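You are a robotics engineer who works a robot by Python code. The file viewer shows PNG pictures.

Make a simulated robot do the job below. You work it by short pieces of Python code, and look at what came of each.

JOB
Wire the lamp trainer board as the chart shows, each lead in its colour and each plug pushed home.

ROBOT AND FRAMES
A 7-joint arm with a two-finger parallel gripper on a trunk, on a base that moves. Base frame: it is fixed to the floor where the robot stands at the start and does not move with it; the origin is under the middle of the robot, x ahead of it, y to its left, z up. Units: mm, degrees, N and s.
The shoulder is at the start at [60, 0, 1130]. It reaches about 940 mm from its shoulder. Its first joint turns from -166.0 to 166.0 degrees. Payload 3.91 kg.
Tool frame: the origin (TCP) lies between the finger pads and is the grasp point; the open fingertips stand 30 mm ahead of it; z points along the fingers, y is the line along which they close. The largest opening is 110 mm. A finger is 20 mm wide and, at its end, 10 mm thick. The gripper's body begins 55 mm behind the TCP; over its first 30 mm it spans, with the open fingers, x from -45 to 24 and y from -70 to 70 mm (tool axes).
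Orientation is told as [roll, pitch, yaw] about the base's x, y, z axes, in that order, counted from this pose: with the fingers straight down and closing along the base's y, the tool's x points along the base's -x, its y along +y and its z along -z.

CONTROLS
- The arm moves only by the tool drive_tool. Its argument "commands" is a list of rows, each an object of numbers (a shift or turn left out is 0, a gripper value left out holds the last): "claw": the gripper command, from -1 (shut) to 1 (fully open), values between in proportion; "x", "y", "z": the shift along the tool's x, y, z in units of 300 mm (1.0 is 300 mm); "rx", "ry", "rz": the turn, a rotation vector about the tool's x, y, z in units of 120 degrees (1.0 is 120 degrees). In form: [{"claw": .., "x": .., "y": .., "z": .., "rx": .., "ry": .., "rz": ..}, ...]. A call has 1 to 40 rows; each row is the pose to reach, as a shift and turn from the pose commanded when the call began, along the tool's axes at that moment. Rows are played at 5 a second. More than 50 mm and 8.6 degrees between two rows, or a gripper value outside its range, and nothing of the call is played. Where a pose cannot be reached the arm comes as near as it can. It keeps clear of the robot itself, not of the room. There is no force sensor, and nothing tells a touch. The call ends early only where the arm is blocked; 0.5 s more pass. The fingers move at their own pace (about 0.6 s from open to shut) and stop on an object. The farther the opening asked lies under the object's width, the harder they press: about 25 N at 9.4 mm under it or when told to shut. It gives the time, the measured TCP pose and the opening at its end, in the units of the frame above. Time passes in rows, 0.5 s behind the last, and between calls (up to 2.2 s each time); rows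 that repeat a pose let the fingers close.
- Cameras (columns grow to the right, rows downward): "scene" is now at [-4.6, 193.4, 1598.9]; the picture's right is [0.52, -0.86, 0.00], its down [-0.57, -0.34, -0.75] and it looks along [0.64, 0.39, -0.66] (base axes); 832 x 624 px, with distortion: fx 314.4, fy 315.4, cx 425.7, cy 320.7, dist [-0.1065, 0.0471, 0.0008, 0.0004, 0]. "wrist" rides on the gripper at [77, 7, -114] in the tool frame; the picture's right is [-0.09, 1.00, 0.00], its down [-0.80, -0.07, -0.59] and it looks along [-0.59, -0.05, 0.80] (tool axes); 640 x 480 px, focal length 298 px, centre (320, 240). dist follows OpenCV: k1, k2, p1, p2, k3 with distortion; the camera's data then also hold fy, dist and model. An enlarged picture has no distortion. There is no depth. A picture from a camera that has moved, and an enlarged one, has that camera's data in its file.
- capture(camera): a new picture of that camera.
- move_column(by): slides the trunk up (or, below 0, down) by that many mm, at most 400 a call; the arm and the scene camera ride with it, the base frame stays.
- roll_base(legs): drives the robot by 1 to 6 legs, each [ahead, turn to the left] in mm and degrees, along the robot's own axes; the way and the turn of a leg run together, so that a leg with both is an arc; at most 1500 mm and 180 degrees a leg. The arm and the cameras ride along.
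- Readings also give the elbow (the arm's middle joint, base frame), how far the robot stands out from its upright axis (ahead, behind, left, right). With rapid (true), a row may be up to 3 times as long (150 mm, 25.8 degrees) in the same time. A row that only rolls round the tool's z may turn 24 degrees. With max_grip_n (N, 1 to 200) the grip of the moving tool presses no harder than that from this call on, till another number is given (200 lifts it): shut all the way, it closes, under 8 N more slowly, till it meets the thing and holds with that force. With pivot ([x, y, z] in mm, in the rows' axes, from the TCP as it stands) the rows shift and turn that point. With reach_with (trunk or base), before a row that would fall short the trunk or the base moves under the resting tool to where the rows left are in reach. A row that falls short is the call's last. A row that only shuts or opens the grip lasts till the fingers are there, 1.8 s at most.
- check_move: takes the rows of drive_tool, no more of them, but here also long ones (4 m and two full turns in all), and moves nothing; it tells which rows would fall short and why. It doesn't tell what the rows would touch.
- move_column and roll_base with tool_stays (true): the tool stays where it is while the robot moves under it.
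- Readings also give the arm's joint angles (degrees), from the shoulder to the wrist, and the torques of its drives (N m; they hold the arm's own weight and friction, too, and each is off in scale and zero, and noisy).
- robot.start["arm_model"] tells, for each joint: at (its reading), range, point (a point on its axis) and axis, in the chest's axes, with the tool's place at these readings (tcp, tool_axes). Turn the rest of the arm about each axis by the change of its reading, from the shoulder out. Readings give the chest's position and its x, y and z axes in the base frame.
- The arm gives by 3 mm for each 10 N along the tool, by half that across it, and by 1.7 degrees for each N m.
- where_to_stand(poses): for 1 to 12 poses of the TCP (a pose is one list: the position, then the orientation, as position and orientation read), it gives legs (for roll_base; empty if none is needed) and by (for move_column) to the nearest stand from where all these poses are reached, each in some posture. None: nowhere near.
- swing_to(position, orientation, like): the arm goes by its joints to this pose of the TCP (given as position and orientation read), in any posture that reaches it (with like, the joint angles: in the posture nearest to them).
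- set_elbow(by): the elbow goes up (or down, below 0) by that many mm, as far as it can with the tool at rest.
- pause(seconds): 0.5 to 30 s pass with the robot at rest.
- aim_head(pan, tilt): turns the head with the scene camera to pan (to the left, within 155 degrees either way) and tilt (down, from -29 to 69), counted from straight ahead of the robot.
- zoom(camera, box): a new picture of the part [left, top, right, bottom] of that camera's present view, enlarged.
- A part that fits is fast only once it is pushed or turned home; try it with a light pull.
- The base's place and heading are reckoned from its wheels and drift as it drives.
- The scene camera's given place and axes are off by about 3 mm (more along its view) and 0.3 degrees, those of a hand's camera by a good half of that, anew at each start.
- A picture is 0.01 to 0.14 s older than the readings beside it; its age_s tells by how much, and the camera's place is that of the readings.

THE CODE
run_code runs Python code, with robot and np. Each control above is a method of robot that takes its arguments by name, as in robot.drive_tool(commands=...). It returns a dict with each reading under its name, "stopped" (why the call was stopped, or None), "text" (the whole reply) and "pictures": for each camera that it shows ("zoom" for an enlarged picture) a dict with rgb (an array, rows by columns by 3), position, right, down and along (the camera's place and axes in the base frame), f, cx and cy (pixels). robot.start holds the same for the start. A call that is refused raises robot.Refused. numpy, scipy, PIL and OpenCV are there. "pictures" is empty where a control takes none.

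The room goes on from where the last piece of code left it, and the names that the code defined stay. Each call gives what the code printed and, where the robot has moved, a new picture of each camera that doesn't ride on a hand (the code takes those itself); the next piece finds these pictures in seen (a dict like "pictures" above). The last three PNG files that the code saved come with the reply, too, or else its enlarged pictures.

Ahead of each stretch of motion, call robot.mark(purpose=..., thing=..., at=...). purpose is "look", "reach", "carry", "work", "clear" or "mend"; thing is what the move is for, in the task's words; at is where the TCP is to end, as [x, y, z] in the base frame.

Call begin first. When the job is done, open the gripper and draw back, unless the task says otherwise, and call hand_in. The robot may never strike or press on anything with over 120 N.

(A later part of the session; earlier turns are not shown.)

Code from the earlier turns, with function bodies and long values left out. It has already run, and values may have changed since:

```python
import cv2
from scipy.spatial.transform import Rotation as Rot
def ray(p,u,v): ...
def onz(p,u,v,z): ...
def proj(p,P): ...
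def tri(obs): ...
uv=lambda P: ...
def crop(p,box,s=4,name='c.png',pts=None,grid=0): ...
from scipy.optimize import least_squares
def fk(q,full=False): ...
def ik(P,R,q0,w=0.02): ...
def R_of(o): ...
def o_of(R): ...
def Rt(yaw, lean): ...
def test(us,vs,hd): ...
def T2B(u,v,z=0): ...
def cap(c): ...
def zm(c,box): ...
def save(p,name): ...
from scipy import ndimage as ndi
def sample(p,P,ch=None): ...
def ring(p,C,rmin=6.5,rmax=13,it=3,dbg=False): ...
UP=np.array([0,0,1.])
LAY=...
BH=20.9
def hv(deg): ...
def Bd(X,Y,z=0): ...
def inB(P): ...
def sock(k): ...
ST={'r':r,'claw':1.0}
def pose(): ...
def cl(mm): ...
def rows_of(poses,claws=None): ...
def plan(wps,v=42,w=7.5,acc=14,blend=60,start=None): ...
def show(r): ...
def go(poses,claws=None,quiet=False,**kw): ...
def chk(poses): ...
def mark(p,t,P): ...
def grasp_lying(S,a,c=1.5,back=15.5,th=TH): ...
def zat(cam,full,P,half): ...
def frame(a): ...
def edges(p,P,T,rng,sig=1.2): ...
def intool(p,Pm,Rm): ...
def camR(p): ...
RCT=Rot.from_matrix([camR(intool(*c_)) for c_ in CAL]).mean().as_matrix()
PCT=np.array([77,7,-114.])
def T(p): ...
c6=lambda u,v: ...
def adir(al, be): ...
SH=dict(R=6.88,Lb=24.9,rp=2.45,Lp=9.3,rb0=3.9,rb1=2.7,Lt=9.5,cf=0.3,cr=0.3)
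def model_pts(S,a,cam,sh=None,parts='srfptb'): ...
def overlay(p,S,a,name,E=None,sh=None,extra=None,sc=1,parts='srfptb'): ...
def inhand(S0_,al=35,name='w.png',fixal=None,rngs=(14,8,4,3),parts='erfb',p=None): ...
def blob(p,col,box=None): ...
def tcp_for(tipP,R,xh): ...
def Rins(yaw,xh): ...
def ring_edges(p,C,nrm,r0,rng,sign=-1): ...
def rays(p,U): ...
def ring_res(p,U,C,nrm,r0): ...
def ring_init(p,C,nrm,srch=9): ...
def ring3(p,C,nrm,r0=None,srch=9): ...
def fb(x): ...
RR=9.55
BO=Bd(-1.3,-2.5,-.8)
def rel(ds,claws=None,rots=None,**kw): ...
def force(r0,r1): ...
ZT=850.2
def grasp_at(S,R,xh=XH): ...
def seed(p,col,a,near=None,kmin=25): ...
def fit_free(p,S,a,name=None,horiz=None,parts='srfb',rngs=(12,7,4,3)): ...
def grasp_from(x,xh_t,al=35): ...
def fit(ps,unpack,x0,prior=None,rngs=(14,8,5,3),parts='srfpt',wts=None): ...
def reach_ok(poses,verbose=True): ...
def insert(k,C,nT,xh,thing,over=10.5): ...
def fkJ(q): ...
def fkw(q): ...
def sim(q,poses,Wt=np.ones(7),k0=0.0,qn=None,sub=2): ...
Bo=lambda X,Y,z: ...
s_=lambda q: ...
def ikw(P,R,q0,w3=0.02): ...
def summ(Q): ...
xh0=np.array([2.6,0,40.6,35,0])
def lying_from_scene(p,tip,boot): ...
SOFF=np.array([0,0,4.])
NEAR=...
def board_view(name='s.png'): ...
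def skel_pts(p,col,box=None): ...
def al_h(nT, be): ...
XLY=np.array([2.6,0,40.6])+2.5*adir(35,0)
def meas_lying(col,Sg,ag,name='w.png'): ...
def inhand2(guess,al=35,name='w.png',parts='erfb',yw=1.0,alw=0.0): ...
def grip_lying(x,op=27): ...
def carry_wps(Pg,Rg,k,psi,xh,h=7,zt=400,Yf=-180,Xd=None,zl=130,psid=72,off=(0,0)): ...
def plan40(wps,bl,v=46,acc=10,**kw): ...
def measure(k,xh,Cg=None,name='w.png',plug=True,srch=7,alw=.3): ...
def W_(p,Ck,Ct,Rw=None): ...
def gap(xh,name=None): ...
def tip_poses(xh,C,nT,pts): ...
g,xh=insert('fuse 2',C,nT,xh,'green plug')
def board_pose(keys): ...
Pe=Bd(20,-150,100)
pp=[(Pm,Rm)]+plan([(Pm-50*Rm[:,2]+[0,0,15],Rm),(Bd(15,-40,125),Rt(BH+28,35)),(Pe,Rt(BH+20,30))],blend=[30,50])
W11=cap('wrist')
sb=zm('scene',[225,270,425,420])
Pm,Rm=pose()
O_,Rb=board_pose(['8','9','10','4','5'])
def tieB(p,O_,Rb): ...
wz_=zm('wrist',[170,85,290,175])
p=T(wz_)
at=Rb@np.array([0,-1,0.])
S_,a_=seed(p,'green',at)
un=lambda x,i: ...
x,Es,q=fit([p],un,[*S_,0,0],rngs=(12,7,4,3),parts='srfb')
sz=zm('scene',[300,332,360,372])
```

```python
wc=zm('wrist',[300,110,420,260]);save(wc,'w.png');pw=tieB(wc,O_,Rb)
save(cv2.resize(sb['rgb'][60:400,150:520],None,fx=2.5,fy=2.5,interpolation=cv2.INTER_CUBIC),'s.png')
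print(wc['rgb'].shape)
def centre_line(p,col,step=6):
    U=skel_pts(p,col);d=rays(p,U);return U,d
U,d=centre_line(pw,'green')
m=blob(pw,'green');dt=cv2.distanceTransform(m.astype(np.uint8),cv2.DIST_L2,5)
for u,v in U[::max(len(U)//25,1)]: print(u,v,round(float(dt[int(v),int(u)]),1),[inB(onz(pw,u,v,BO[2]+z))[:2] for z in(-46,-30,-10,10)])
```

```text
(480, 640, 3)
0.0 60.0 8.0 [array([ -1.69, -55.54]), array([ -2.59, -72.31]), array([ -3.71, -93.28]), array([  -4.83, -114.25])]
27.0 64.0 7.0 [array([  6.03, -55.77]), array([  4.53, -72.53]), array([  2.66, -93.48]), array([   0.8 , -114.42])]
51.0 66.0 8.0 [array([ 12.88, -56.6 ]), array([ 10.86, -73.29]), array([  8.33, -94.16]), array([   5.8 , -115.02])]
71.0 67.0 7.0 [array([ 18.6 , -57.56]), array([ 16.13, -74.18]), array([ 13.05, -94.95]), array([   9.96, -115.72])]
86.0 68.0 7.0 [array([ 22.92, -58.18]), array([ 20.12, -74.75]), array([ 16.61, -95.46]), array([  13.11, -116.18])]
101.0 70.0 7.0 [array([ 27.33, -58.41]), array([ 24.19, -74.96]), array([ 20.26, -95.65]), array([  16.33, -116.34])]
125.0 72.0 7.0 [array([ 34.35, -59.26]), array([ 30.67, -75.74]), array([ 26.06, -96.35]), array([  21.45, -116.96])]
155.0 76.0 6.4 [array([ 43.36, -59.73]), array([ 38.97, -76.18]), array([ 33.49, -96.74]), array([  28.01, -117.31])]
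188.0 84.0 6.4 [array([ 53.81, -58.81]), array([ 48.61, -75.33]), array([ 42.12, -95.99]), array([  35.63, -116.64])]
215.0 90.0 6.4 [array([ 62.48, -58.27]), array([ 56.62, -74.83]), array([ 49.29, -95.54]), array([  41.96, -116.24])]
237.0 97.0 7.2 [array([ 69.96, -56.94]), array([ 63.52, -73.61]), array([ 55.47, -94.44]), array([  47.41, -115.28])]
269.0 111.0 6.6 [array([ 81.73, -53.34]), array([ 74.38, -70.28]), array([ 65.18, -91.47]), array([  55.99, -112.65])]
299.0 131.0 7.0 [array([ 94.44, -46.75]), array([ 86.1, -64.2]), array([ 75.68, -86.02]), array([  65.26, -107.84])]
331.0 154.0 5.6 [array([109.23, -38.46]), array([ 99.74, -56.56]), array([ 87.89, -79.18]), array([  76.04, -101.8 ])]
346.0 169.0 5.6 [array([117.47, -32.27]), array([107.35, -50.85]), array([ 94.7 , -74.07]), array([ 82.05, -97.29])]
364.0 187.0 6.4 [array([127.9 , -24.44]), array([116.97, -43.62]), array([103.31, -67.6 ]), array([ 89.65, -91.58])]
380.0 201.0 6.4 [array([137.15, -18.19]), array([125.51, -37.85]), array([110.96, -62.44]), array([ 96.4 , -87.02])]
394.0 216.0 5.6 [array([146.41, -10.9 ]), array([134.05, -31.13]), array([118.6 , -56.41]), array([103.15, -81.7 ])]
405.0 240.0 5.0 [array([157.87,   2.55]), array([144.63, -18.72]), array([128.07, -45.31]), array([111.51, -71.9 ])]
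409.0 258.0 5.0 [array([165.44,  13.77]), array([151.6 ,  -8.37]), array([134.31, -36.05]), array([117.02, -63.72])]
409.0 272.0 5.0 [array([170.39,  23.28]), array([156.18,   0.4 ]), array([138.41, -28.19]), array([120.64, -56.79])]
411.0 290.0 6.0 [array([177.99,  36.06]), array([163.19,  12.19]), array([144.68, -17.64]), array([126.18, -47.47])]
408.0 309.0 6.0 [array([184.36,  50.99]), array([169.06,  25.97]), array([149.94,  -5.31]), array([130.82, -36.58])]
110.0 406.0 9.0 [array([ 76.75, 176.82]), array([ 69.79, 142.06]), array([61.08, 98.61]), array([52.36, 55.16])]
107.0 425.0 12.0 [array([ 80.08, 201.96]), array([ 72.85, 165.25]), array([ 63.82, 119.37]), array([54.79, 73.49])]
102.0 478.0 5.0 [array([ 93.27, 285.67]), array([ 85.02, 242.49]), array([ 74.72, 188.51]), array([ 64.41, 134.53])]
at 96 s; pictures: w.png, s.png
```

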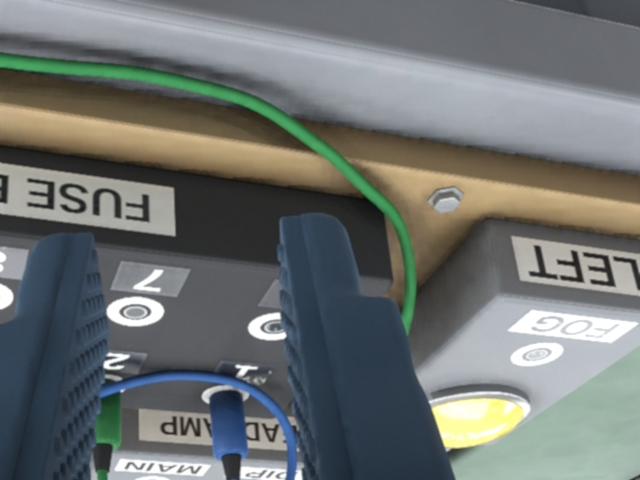

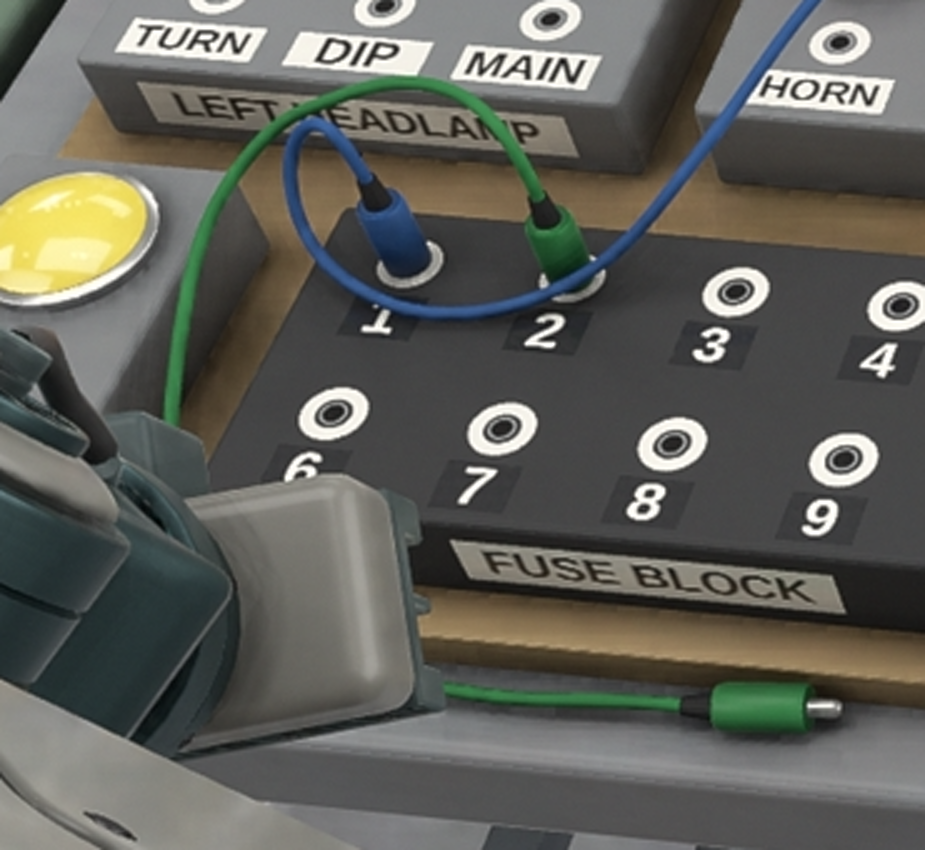

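```python
Pm,Rm=pose()
def true_pt(x): 
    d=np.array(x)-PCT;return PCT+d*(1-3.1/np.linalg.norm(d))
S_,a_,_=un(x,0);a_=a_/np.linalg.norm(a_);Cb=Pm+Rm@true_pt(S_-12.9*a_);aw=Rm@a_
yaw=np.degrees(np.arctan2(aw[1],aw[0]))+90;Rp=Rt(yaw,45);Pp=Cb-34.4*Rp[:,2];print(inB(Cb),yaw-BH,inB(Pp))
pp=plan([(Pp-22*Rp[:,2],Rp)],acc=10);summ(sim(ST['r']['joint angles'],pp))
mark('mend','green lead, second plug, lying against the board',Pp)
if reach_ok(pp): go(pp,[cl(36)]*len(pp))
Pm,Rm=pose();Wf=cap('wrist');nT=RCT@camR(Wf).T@UP
p=T(zat('wrist',T(Wf),np.array([0,0,58.]),60));at=np.array([0,-1,0.])
S_,a_=seed(p,'green',at)
un=lambda x,i:(x[:3],np.array([x[3],-1,x[4]]),SH)
x,Es,q=fit([p],un,[*S_,0,0],rngs=(14,8,4,3),parts='srfb',prior=lambda x:np.ones(10)*60*(np.array([x[3],-1,x[4]])@nT));print(x,q)
S_,a_,_=un(x,0);a_=a_/np.linalg.norm(a_);print('centre',true_pt(S_-12.9*a_))
save(np.hstack([overlay(p,S_,a_,None,Es[0]),Wf['rgb']]),'w.png')
```

```text
[-35.54 -58.76 -38.44] 2.1981213965159228 [-36.48 -83.07 -14.11]
  min [-58.  31. -51. 132.   2. -11.  47.] max [-57.  58. -50. 135.  18.   6.  62.] end [-57.  58. -50. 134.  18. -11.  62.] maxstep [0. 6. 1. 1. 4. 4. 3.]
8 rows: every row is in reach
t 97.7 P [220.7, 759.0, 898.4] B [-37.38 -96.08   1.7 ] o [0.0, -44.5, 23.0] open 35.7 q [-57.3, 58.6, -50.7, 134.2, 12.1, -10.7, 67.2] tq [0.07, -13.23, -7.04, -0.1, 0.09, -0.41, -0.12] stopped None
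   err [2.47 0.62 0.25]
[  0.32 -13.07  58.45  -0.03   0.03] (0.31, 0.96)
centre [ 2.02 -0.07 55.22]
at 98 s; pictures: scene, w.png
```

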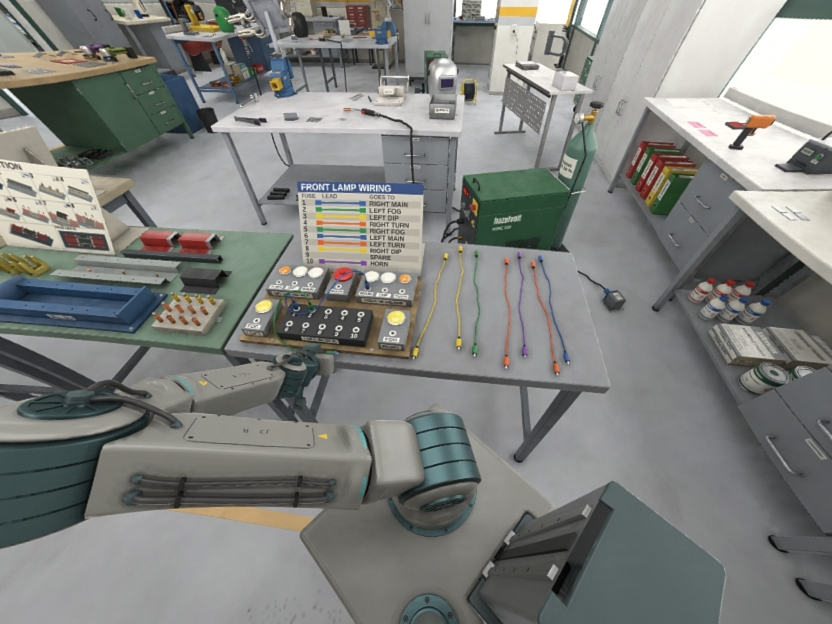

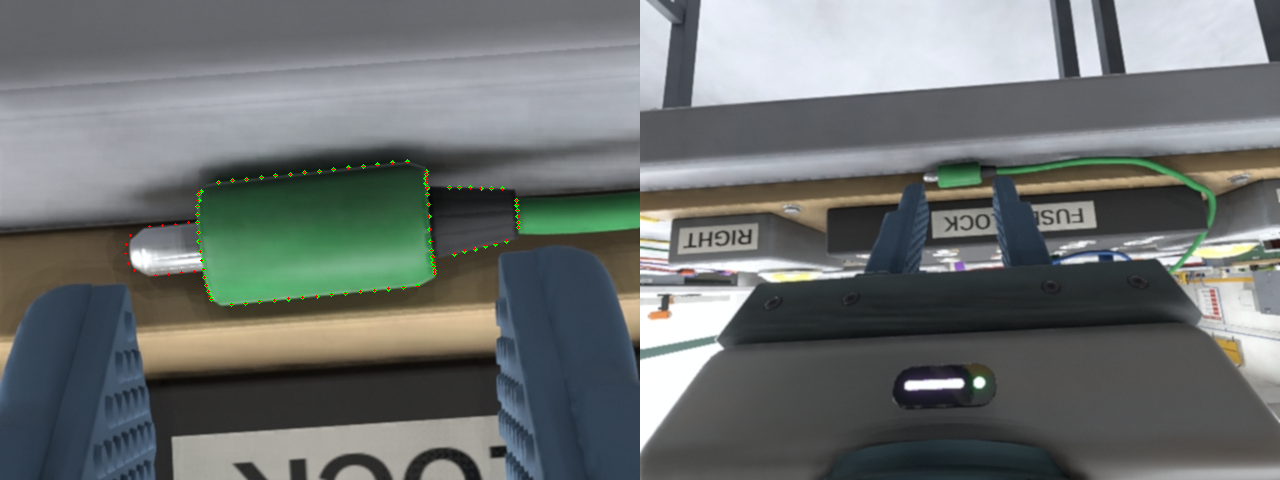

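```python
d=np.array([1.5,-.07,21.0])
rel([d*.35,d*.75,d*.95,d,d,d],[cl(36)]*5+[cl(21)])
Wf=cap('wrist');p=T(zat('wrist',T(Wf),np.array([0,0,36.]),60))
x,Es,q=fit([p],un,[*(x[:3]-d),*x[3:]],rngs=(14,8,4,3),parts='s');print(x,q)
save(np.hstack([p['rgb'],Wf['rgb']]),'w.png')
```

```text
t 99.2 P [231.7, 763.2, 882.5] B [-37.38 -84.31 -14.2 ] o [-0.1, -44.7, 23.0] open 20.6 q [-54.1, 60.9, -48.8, 132.3, 12.1, -12.3, 67.3] tq [-0.02, -13.7, -7.14, -0.05, 0.16, -0.4, -0.06] stopped None
   err [-1.59 -1.07  0.13]
[   7.26 4736.64  144.65   -0.01   -0.01] (0.0, 0.0)
at 99 s; pictures: scene, w.png
```

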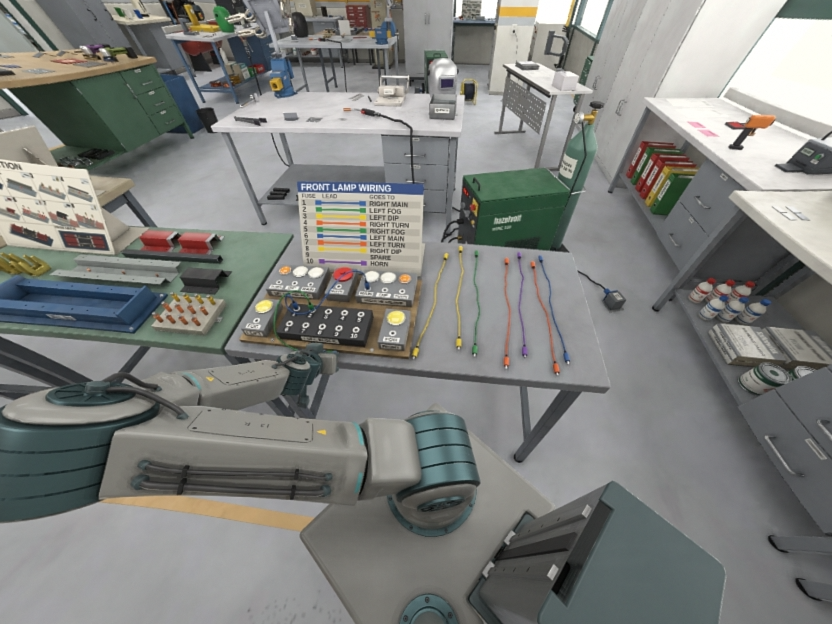

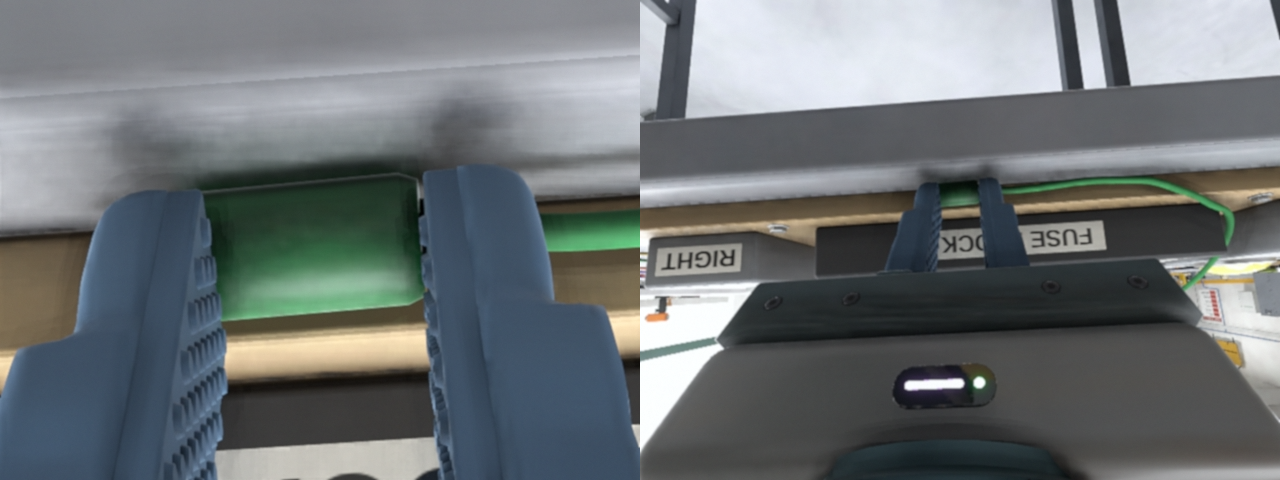

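```python
d=np.array([-1.5,-2.5,2.6])
rel([d*0,d*[.5,.8,0],d,d,d],[cl(35)]*4+[cl(20)])
Wf=cap('wrist');p=T(zat('wrist',T(Wf),np.array([0,0,36.]),60))
save(np.hstack([p['rgb'],Wf['rgb']]),'w.png')
```

```text
t 100.9 P [235.1, 762.3, 880.2] B [-39.43 -81.45 -16.5 ] o [-0.1, -44.7, 23.0] open 25.4 q [-53.4, 60.9, -48.6, 132.4, 11.9, -13.0, 67.2] tq [0.09, -13.41, -7.29, -0.09, 0.15, -0.38, -0.07] stopped None
   err [-0.24  0.28 -1.51]
at 101 s; pictures: scene, w.png
```

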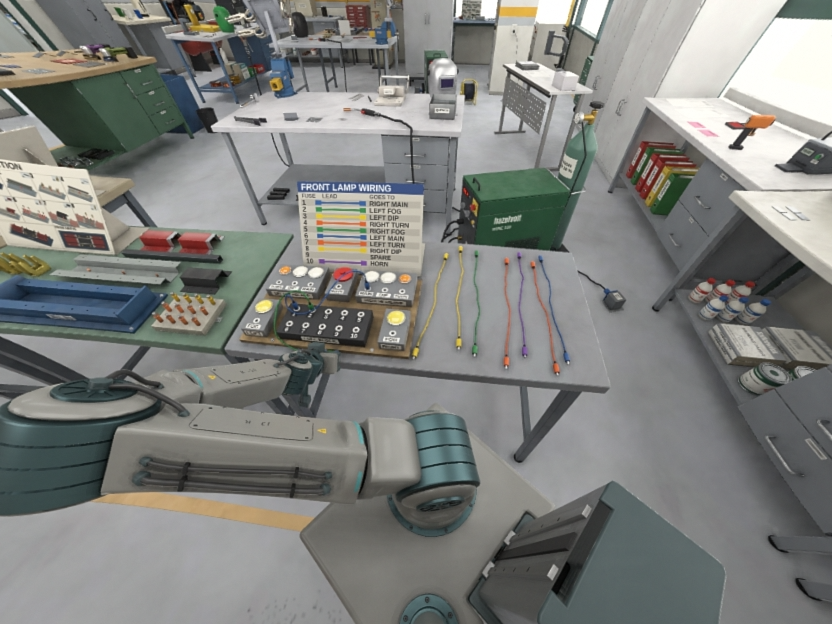

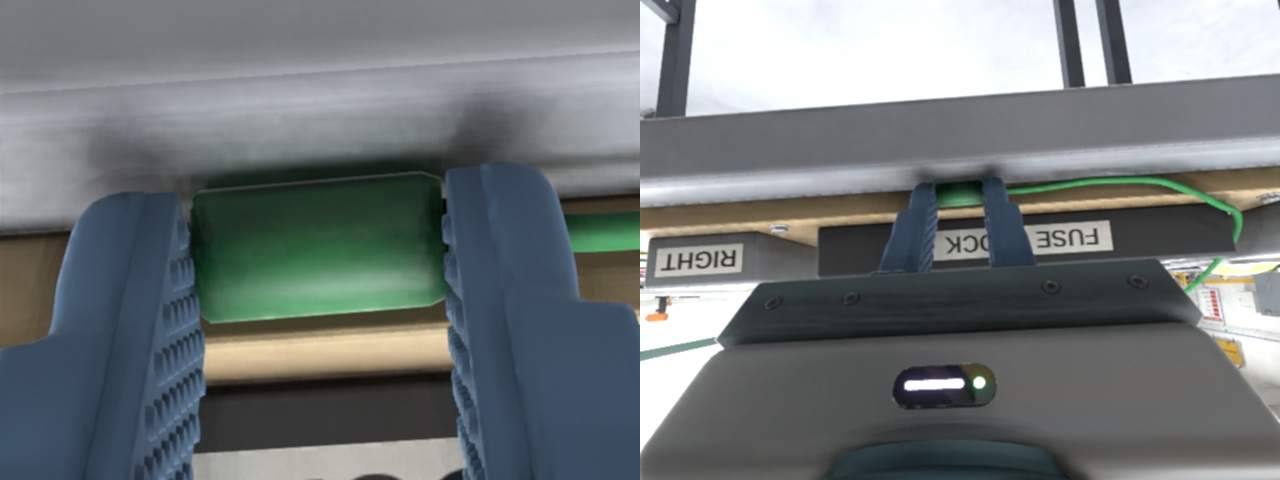

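```python
Pm,Rm=pose();off=np.array([0,0,34.])
R2=Rt(BH+5,38)@Rot.from_euler('z',40,degrees=True).as_matrix()
c0=Pm+Rm@off
wps=[(c0+[0,0,6]-12*hv(BH)-Rm@off,Rm),(Bd(-15,-112,-42)-Rm@off,Rm),(Bd(100,-106,-150)-R2@off,R2)]
pp=plan(wps,v=26,w=6,acc=7,blend=[8,35]);summ(sim(ST['r']['joint angles'],pp))
if reach_ok(pp): go(pp)
Wf=cap('wrist');save(Wf,'w.png');sb=zm('scene',[225,270,425,420]);save(sb,'s.png')
```

```text
min [-63.  61. -50. 106.  12. -13.  67.] max [-54.  75. -42. 133.  38.   4.  91.] end [-55.  75. -42. 106.  38.   4.  91.] maxstep [3. 2. 2. 4. 3. 3. 3.]
13 rows: every row is in reach
t 103.9 P [145.2, 872.9, 775.9] B [  95.96 -125.98 -120.8 ] o [26.8, -28.2, -20.6] open 25.4 q [-54.3, 74.9, -42.0, 106.3, 39.4, 3.4, 89.5] tq [0.15, -16.72, -7.91, -0.31, 0.0, -0.63, -0.09] stopped None
   err [ 1.6  -1.76  2.41]
at 104 s; pictures: scene, w.png, s.png
```

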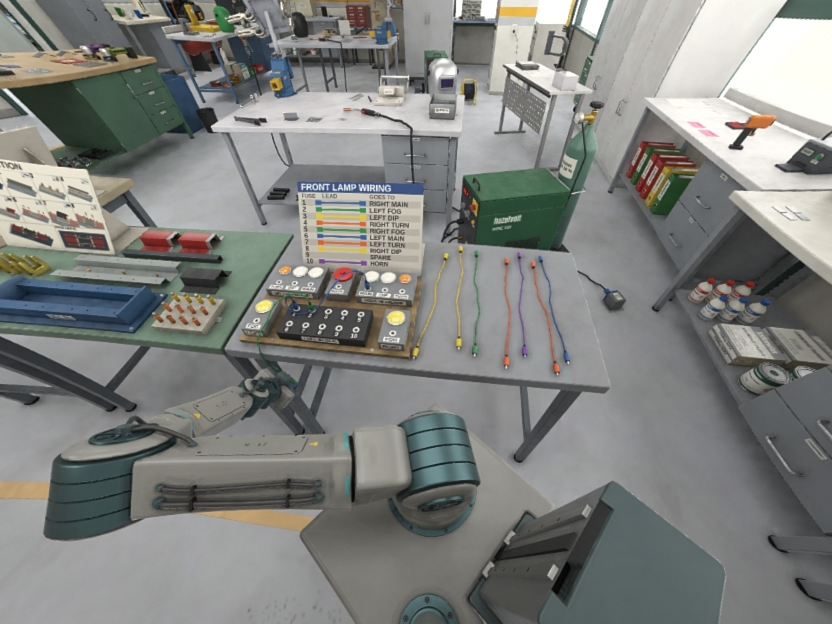

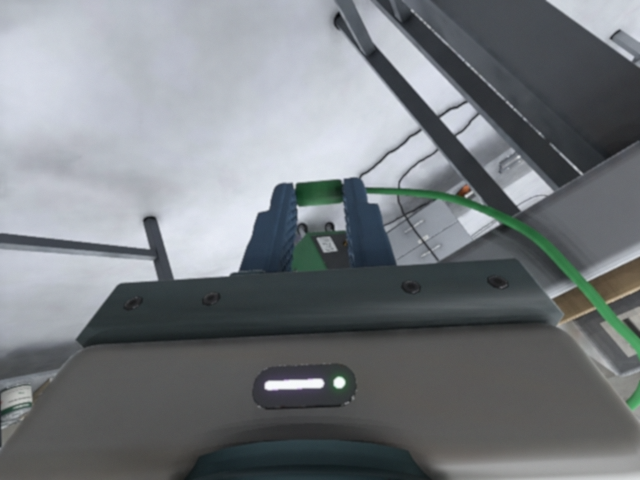

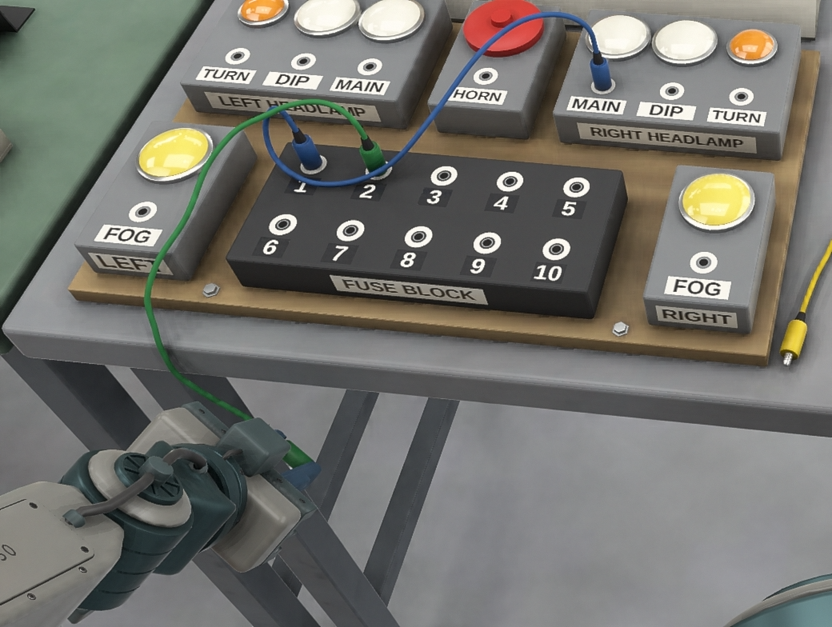

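```python
Pm,Rm=pose();Rh=Rt(BH+30,35)
pp=[(Pm,Rm)]+plan([(Pm-25*Rm[:,2],Rm),(Bd(90,-170,-150),Rh)],acc=10,blend=20);summ(sim(ST['r']['joint angles'],pp))
if reach_ok(pp): go(pp,[cl(34)]*len(pp))
def find_hang(col,n=5,name='w.png',near=None):
    Pm,Rm=pose();out=[]
    for i in range(n):
        Wf=cap('wrist');nT=RCT@camR(Wf).T@UP
        m=blob(Wf,col).astype(np.uint8);m[270:]=0;m=cv2.morphologyEx(m,cv2.MORPH_OPEN,cv2.getStructuringElement(cv2.MORPH_ELLIPSE,(9,9)))
        n_,lab,stt,cen=cv2.connectedComponentsWithStats(m)
        nr=np.array([320,150]) if near is None else near
        ok=[j for j in range(1,n_) if 150<stt[j,4]<2000]
        if not ok: print('not found');save(Wf,name);return None
        j=min(ok,key=lambda j:np.linalg.norm(cen[j]-nr));u,v=cen[j];u=np.clip(u,54,586);v=np.clip(v+3,41,439)
        p=T(zm('wrist',[u-53.4,v-40,u+53.4,v+40]))
        S_,a_=seed(p,col,-nT,kmin=35);x,q=fit_free(p,S_,a_,None);out.append(x);print(x,q,inB(Pm+Rm@x[:3]))
    save(np.hstack([overlay(p,x[:3],adir(*x[3:5]),None),Wf['rgb']]),name);ST['q']=q
    print('vertical would be',np.degrees(np.arctan2(-nT[0],-nT[2])))
    return np.array(out)
out=find_hang('green',6)
```

```text
min [-57.  71. -43. 107.   4. -20.  61.] max [-50.  75. -32. 115.  39.   4.  89.] end [-50.  72. -32. 115.   4. -20.  61.] maxstep [1. 1. 2. 1. 4. 3. 3.]
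15 rows: every row is in reach
t 107.5 P [105.4, 852.6, 743.6] B [  91.2  -170.41 -153.1 ] o [0.1, -34.9, 50.6] open 34.1 q [-49.4, 71.5, -31.1, 114.6, 6.1, -19.4, 59.6] tq [0.03, -16.51, -5.98, -0.4, 0.25, -0.43, -0.04] stopped None
   err [-0.81  0.97 -3.1 ]
[-21.77   1.03 130.57  35.18   0.17] (0.24, 0.99) [ 138.15  -90.64 -247.73]
[-21.41   8.55 130.15  35.64   2.05] (0.21, 0.99) [ 144.41  -94.82 -247.58]
[-21.65   9.7  130.29  35.47   2.37] (0.24, 1.0) [ 145.55  -95.16 -247.56]
[-21.67   9.7  130.36  35.53   2.37] (0.22, 1.0) [ 145.57  -95.11 -247.6 ]
[-21.66   9.7  130.31  35.5    2.37] (0.23, 1.0) [ 145.56  -95.14 -247.57]
[-21.67   9.7  130.35  35.49   2.37] (0.23, 1.0) [ 145.57  -95.11 -247.59]
vertical would be 34.94399626441629
at 109 s; pictures: scene, w.png
```

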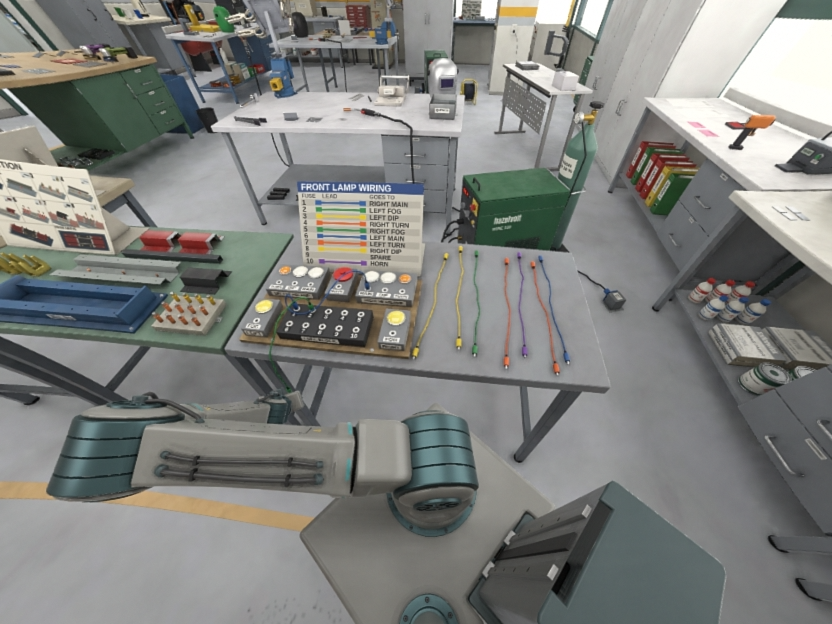

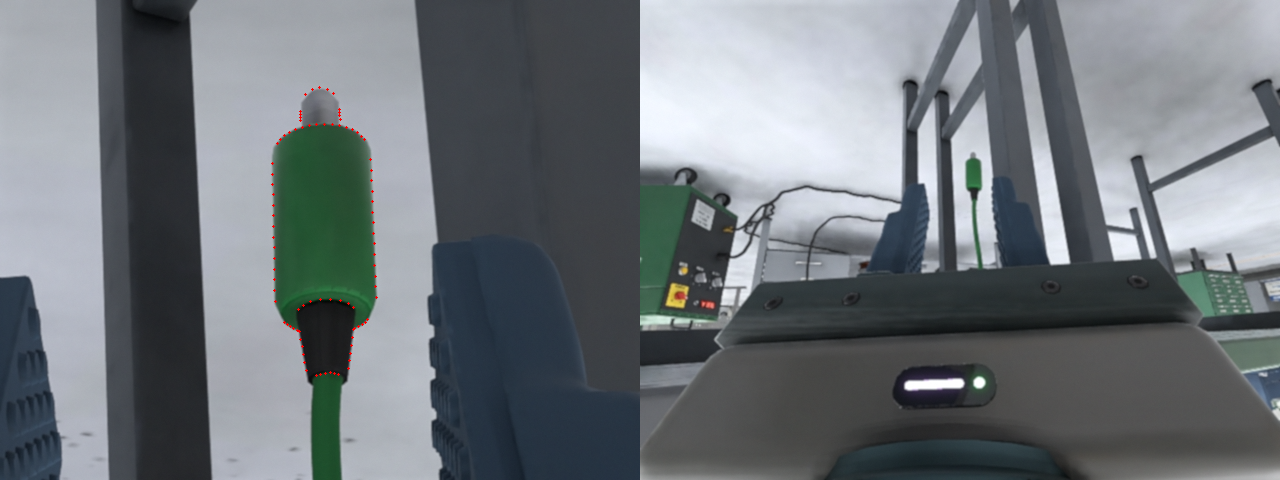

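```python
XHANG=np.array([5.8,0,41.3])
def grip_hang(x,thing,al=35,op=34,xt=None):
    xt=XHANG if xt is None else xt
    Pg,Rg=grasp_from(x,xt,al)
    pp=plan([(Pg-30*Rg[:,2],Rg),(Pg,Rg)],v=30,acc=9,blend=25)
    if not reach_ok(pp): return None
    mark('reach',thing,Pg)
    go(pp+[pp[-1]]*2,[cl(op)]*(len(pp)+1)+[-1])
    return inhand2(xt,al)
x=out[-1].copy();x[1]=7;x[4]=1.7
xh=grip_hang(x,'green lead, second plug')
sb=board_view()
```

```text
7 rows: every row is in reach
t 111.2 P [147.6, 913.5, 687.9] B [ 133.04 -109.26 -208.8 ] o [1.7, -34.4, 49.5] open 12.6 q [-39.0, 80.1, -29.3, 97.9, 1.2, -15.9, 60.7] tq [-0.53, -17.97, -6.22, -0.89, 0.19, -0.29, -0.08] stopped None
   err [0.04 0.03 1.46]
in hand [ 7.66 -0.08 39.36 34.91  0.3 ] (0.23, 0.95) finger clearance 4.8 axis at fingertip x=4.2
at 111 s; pictures: scene, w.png, s.png
```

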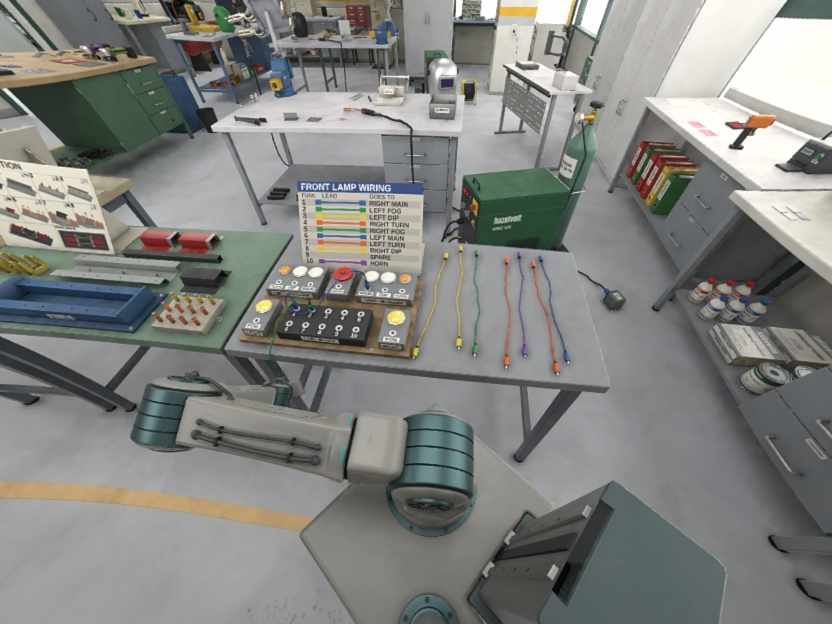

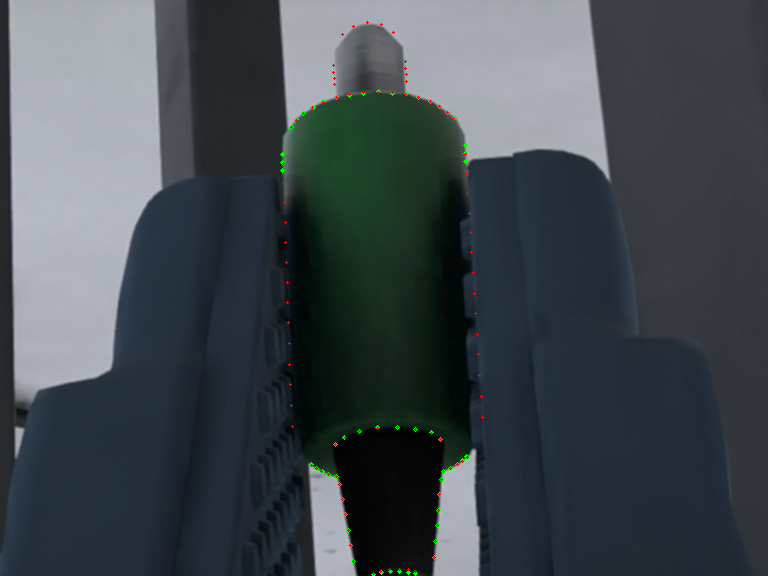

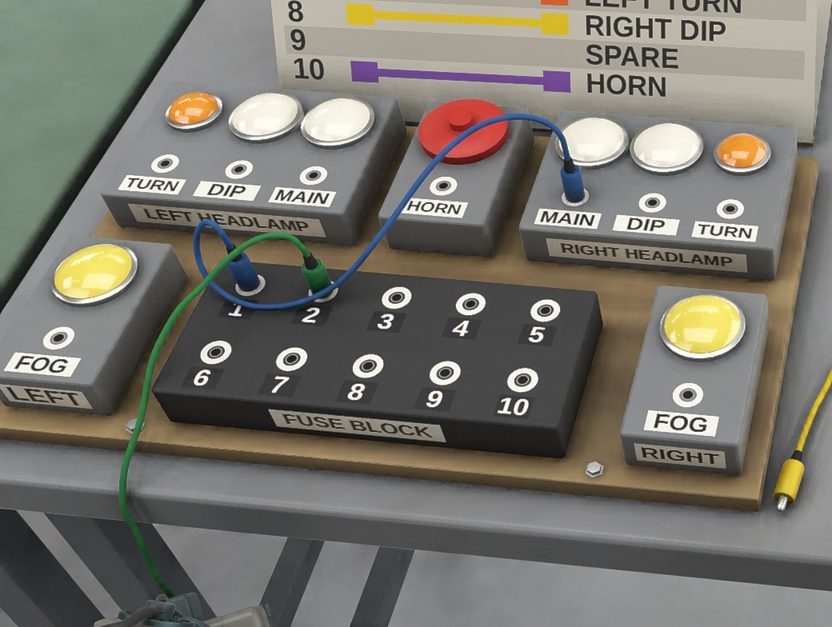

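```python
Pm,Rm=pose();Ri=Rins(BH-15,xh);Pa=tcp_for(sock('LF')+[0,0,7],Ri,xh);b=inB(Pm);ba=inB(Pa)
wps=[(Bd(b[0]-5,-180,b[2]+70),Rm),(Bd(185,-170,130),Rt(BH+5,35)),(Bd(215,10,225),Ri),(Bd(ba[0],ba[1]+45,120),Ri),(Pa+[0,0,22],Ri),(Pa,Ri)]
pp=plan40(wps,[50,110,80,40,15],v=42);summ(sim(ST['r']['joint angles'],pp))
mark('carry','green lead, second plug to LEFT FOG',Pa)
if reach_ok(pp):
    go(pp);C,nT,xh=measure('LF',xh,alw=.1);sb=board_view()
```

```text
min [-60.  50. -53.  58.   1. -16.  61.] max [-33.  80. -29. 110.  14.  63.  76.] end [-38.  69. -49.  68.  14.  50.  76.] maxstep [6. 5. 4. 9. 1. 8. 2.]
23 rows: every row is in reach
t 116.2 P [208.7, 1017.7, 949.4] B [208.58 -15.01  52.7 ] o [-0.1, -34.7, 6.0] open 12.6 q [-37.3, 68.0, -47.8, 67.8, 11.6, 49.6, 76.8] tq [-0.76, -21.0, -7.67, -3.22, -0.49, -0.25, -0.04] stopped None
   err [ 0.88 -0.6  -0.73]
in hand [ 7.49 -0.03 39.73 35.06  0.41] (0.38, 0.86) finger clearance 5.0 axis at fingertip x=3.8
ring [13.73 -2.51 53.52] (81, 0.039) board [-3.86  2.86  0.88] | tip height 5.11  off fwd 2.78 side -2.57 | tilt -0.4 0.2
at 116 s; pictures: scene, w.png, s.png
```

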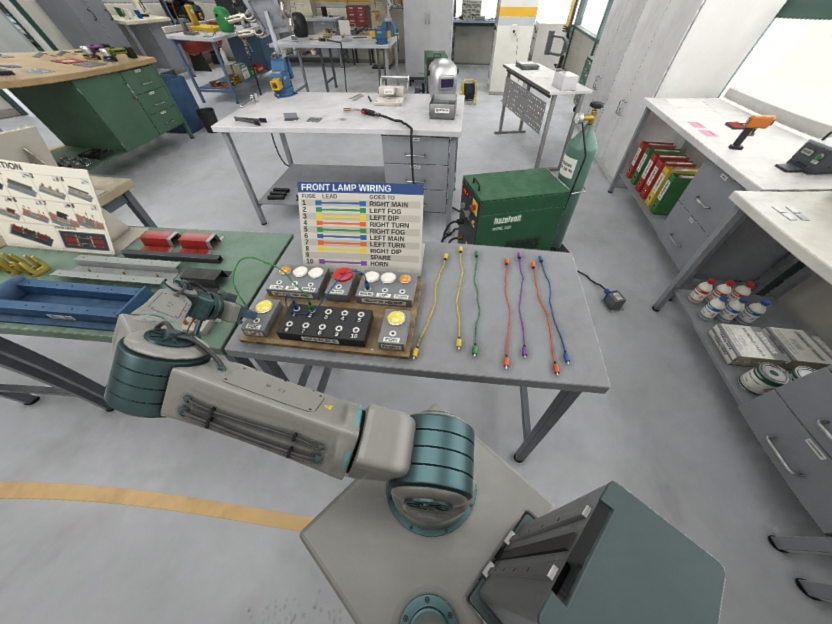

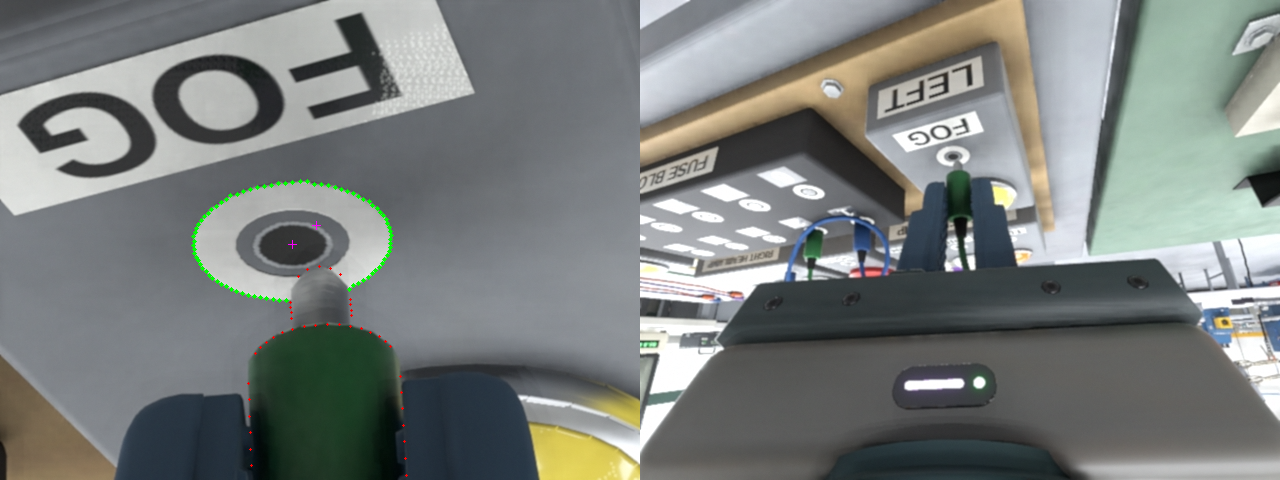

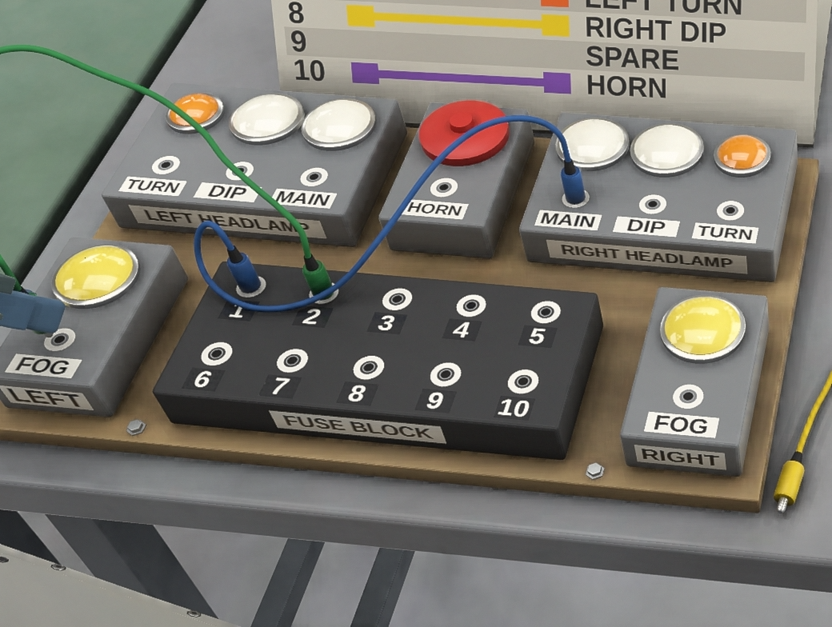

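```python
g,xh=insert('LEFT FOG',C,nT,xh,'green plug')
sl=zm('scene',[405,235,585,385]);save(sl,'s.png')
```

```text
t 118.4 P [210.9, 1016.2, 934.6] B [206.4  -13.49  37.9 ] o [0.0, -34.7, 5.9] open 12.6 q [-37.5, 69.7, -48.6, 68.3, 13.7, 48.1, 76.1] tq [-0.88, -19.94, -7.67, -3.42, -0.34, -0.18, -0.04] stopped None
   err [-0.84  0.72  0.39]
force [-0.42 -1.01  1.64]
in hand [ 7.55 -0.06 39.52 35.12  0.31] (0.25, 0.84) finger clearance 4.9 axis at fingertip x=4.0
gap 0.02 [0.02, 4.88] tilt -0.4
at 118 s; pictures: scene, w.png, s.png
```

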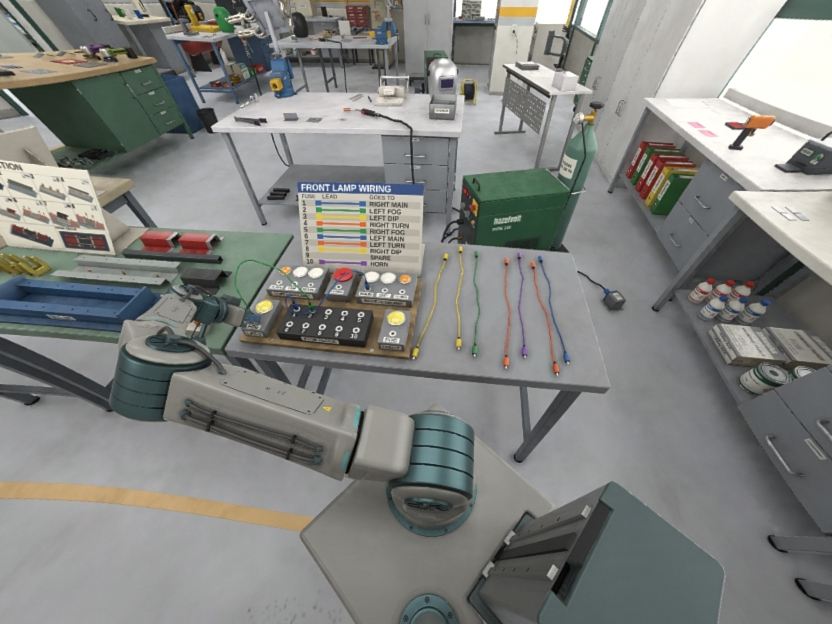

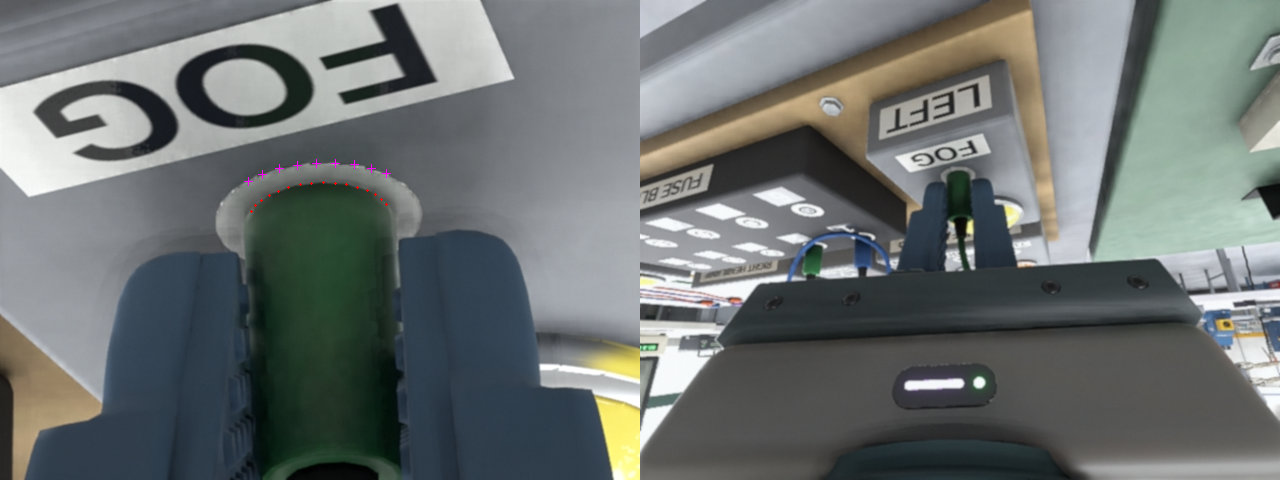

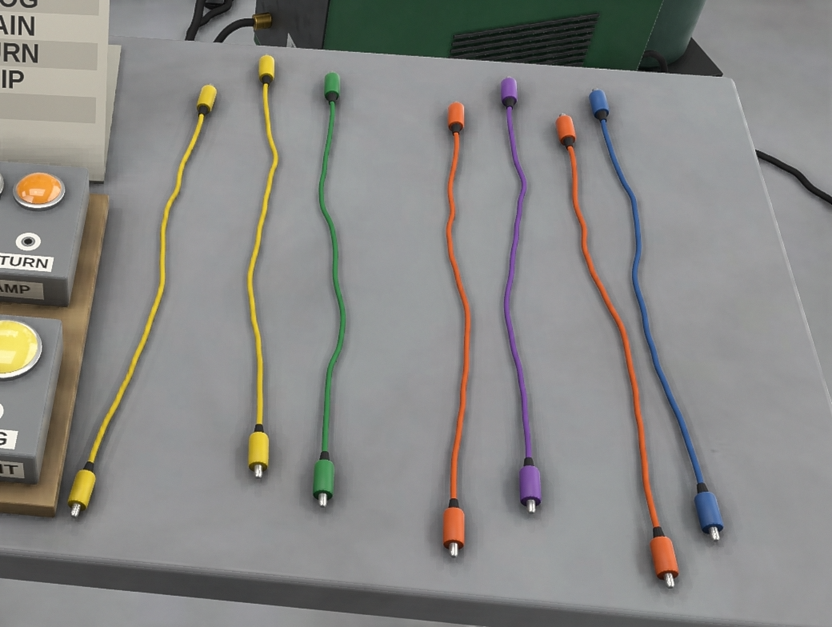

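```python
FAR={k:lying_from_scene(sl,*v) for k,v in dict(y1=((209,85),(202,118)),y2=((266,55),(266,86)),g1=((333,72),(332,102)),o1=((456,101),(456,134)),p=((508,76),(509,109)),o2=((564,113),(571,148)),b1=((595,88),(605,121))).items()}
FB={k:inB(onz(sl,*v,ZT+11)-SOFF) for k,v in dict(y1=(202,118),y2=(266,86),g1=(332,102),o1=(456,134),p=(509,109),o2=(571,148),b1=(605,121)).items()}
for k in FB: nb=inB(NEAR[k][0]-35.8*NEAR[k][1]);print(k,FB[k][:2],nb[:2],np.linalg.norm(FB[k][:2]-nb[:2]).round())
def swing_sim(poses,start,far,L0=385,mu=.6,damp=.08,ret=False):
    Ps=np.array([start[0]]+[p for p,_ in poses]+[poses[-1][0]]*8);Rs=[start[1]]+[r_ for _,r_ in poses]+[poses[-1][1]]*8
    An=[];Ls=[]
    for P,R in zip(Ps,Rs):
        a=R@adir(35,0);B=P+R@XLY-35.8*a;t=-a;e_=-R[:,0]*np.cos(np.radians(35))+R[:,2]*np.sin(np.radians(35))
        el=np.degrees(np.arcsin(np.clip(t[2],-1,1)));hdn=t+e_;hdn[2]=0;hdn/=np.linalg.norm(hdn)
        An.append(inB(B+hdn*(25+el/90*8)));Ls.append(L0-10-55*el/90)
    An=np.array(An);dt=.004;tt=np.arange(0,(len(Ps)-1)*.2,dt)
    Aa=np.stack([ndi.gaussian_filter1d(np.interp(tt,np.arange(len(Ps))*.2,An[:,k]),20,mode='nearest') for k in range(3)],1);LL=np.interp(tt,np.arange(len(Ps))*.2,Ls)
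    x=np.array([far[0],far[1]+15,-40.]);v=np.zeros(3);tr=[]
    for i in range(len(tt)):
        v=v*(1-damp*dt);v[2]-=9810*dt;xn=x+v*dt;N=0
        for it in range(6):
            d=xn-Aa[i];l=np.linalg.norm(d)
            if l>LL[i]: xn=Aa[i]+d*LL[i]/l
            if xn[2]<-40 and xn[1]>-82 and x[2]>-45: N+=-40-xn[2];xn[2]=-40
        if N>0:
            s=(xn-x)[:2];ls=np.linalg.norm(s);xn[:2]-=s*min(1,mu*N/max(ls,1e-9))
        v=(xn-x)/dt;x=xn;tr.append(x.copy())
        if x[2]<-60: break
    tr=np.array(tr);off=tr[:,:2]-Aa[:len(tr),:2];air=tr[:,2]>-25
    if ret: return tr,Aa[:len(tr)]
    ob=(tr[:,0]>-262)&(tr[:,1]>-55)
    return dict(amp=int(np.linalg.norm(off[air],axis=1).max()) if air.any() else -1,end=np.round(tr[-1]).astype(int).tolist(),zboard=int(tr[ob,2].min()) if ob.any() else None)
Pg_,Rg_=grasp_lying(*NEAR['g2'],c=1.2,back=17)
wps,bl=carry_wps(Pg_,Rg_,'2',32,xh0,h=16,Xd=75);pp_=plan40(wps,bl,start=(Pg_,Rg_))
for L0 in(375,395,410): print(swing_sim(pp_,(Pg_,Rg_),(-478,390),L0))
```

```text
y1 [-330.67  373.24] [-281.55   -4.97] 381.0
y2 [-384.63  424.51] [-396.96   40.97] 384.0
g1 [-444.06  408.63] [-446.32   22.8 ] 386.0
o1 [-551.64  377.25] [-531.4    -6.71] 384.0
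p [-599.99  416.96] [-584.28   34.28] 383.0
o2 [-648.96  370.03] [-664.91  -13.64] 384.0
b1 [-682.46  410.02] [-699.65   25.46] 385.0
{'amp': -1, 'end': [-484, -345, -60], 'zboard': None}
{'amp': 136, 'end': [123, -75, -60], 'zboard': 16}
{'amp': 133, 'end': [140, -207, -61], 'zboard': -1}
at 118 s; pictures: none, as the robot has not moved
```

```python
def lift_wps(Pg,Rg,Xf,z2=290,Y3=165):
    b=inB(Pg)
    return [(Pg+[0,0,45],Rg),(Bd(b[0],b[1]-25,z2),Rt(BH,-25)),(Bd(Xf,Y3,z2+5),Rt(BH,12))],[40,35]
def carry2(start,Pover,k,psi,xh,h=7,zt=445,Yf=-190,Xd=70,zl=135,psid=70,via=(-170,25)):
    X,Y=LAY[k];Ri=Rins(BH+psi,xh);Pa=tcp_for(Bd(X,Y,h),Ri,xh);ba=inB(Pa)
    wps=[(Bd(Pover[0],Pover[1],zt-25),Rt(BH+3,12)),(Bd(via[0],via[1],zt),Rt(BH+30,4)),(Bd(Xd+5,Yf,zt-10),Rt(BH+58,2)),(Bd(Xd,Yf,zl),Rt(BH+psid,15)),
         (Bd(ba[0]*.7+Xd*.3,ba[1]-65,zl-10),Rt(BH+(psi+psid)/2,33)),(Pa+[0,0,45],Ri),(Pa,Ri)]
    return wps,[70,150,110,100,50,35]
Pm,Rm=pose();Sg,ag=NEAR['y2'];Sg=Sg+Bd(3,-3,-2)-BO
Rg=Rt(np.degrees(np.arctan2(-ag[1],-ag[0])),-55);Pg=Sg-Rg@XLY;Pre=Pg+22*UP-6*ag
wps=[(Pm-55*Rm[:,2]+[0,0,10],Rm),(Bd(120,-110,130),Rt(BH-5,25)),(Bd(-250,-40,130),Rt(BH,-35)),(Pre+[0,0,45],Rg),(Pre,Rg)]
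pp=[(Pm,Rm)]+plan(wps,blend=[35,120,120,35],v=46,acc=12);Q=sim(ST['r']['joint angles'],pp);summ(Q);reach_ok(pp)
qg=sim(Q[-1],[(Pg,Rg)])[-1]
w1,b1=lift_wps(Pg,Rg,FB['y2'][0]);p1=plan40(w1,b1,start=(Pg,Rg),v=42);Q1=sim(qg,p1);summ(Q1)
for L0 in (388,400): print(swing_sim(p1,(Pg,Rg),FB['y2'],L0))
w2_,b2=carry2(p1[-1],(FB['y2'][0],170),'3',50,xh0,Xd=50);p2=plan40(w2_,b2,start=p1[-1],v=42);Q2=sim(Q1[-1],p2);summ(Q2);print(len(p1),len(p2))
for L0 in (388,400): print(swing_sim(p1+[p1[-1]]*3+p2,(Pg,Rg),FB['y2'],L0))
```

```text
min [-47.  26. -50.  68.  12.  39. -22.] max [ 37.  70. -31. 116.  25.  96.  76.] end [ 37.  68. -31.  79.  17.  95. -22.] maxstep [ 8.  8.  4. 11.  3.  7. 10.]
23 rows: every row is in reach
  min [ 24.  23. -43.  80.  10.  61. -23.] max [ 37.  69. -30.  96.  21.  94. -17.] end [ 26.  25. -41.  89.  21.  61. -19.] maxstep [2. 7. 2. 4. 2. 6. 1.]
{'amp': -1, 'end': [-389, 252, -40], 'zboard': None}
{'amp': -1, 'end': [-389, 275, -40], 'zboard': None}
  min [-22.   4. -42.  74.   1. -10. -52.] max [ 40.  39.  27. 126.  33.  87.   3.] end [ 40.  39.  27. 119.  30. -10. -52.] maxstep [14.  4. 10.  6.  7.  9. 10.]
18 35
{'amp': 48, 'end': [105, -195, -60], 'zboard': 82}
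{'amp': 61, 'end': [108, -203, -60], 'zboard': 72}
at 118 s; pictures: scene
```

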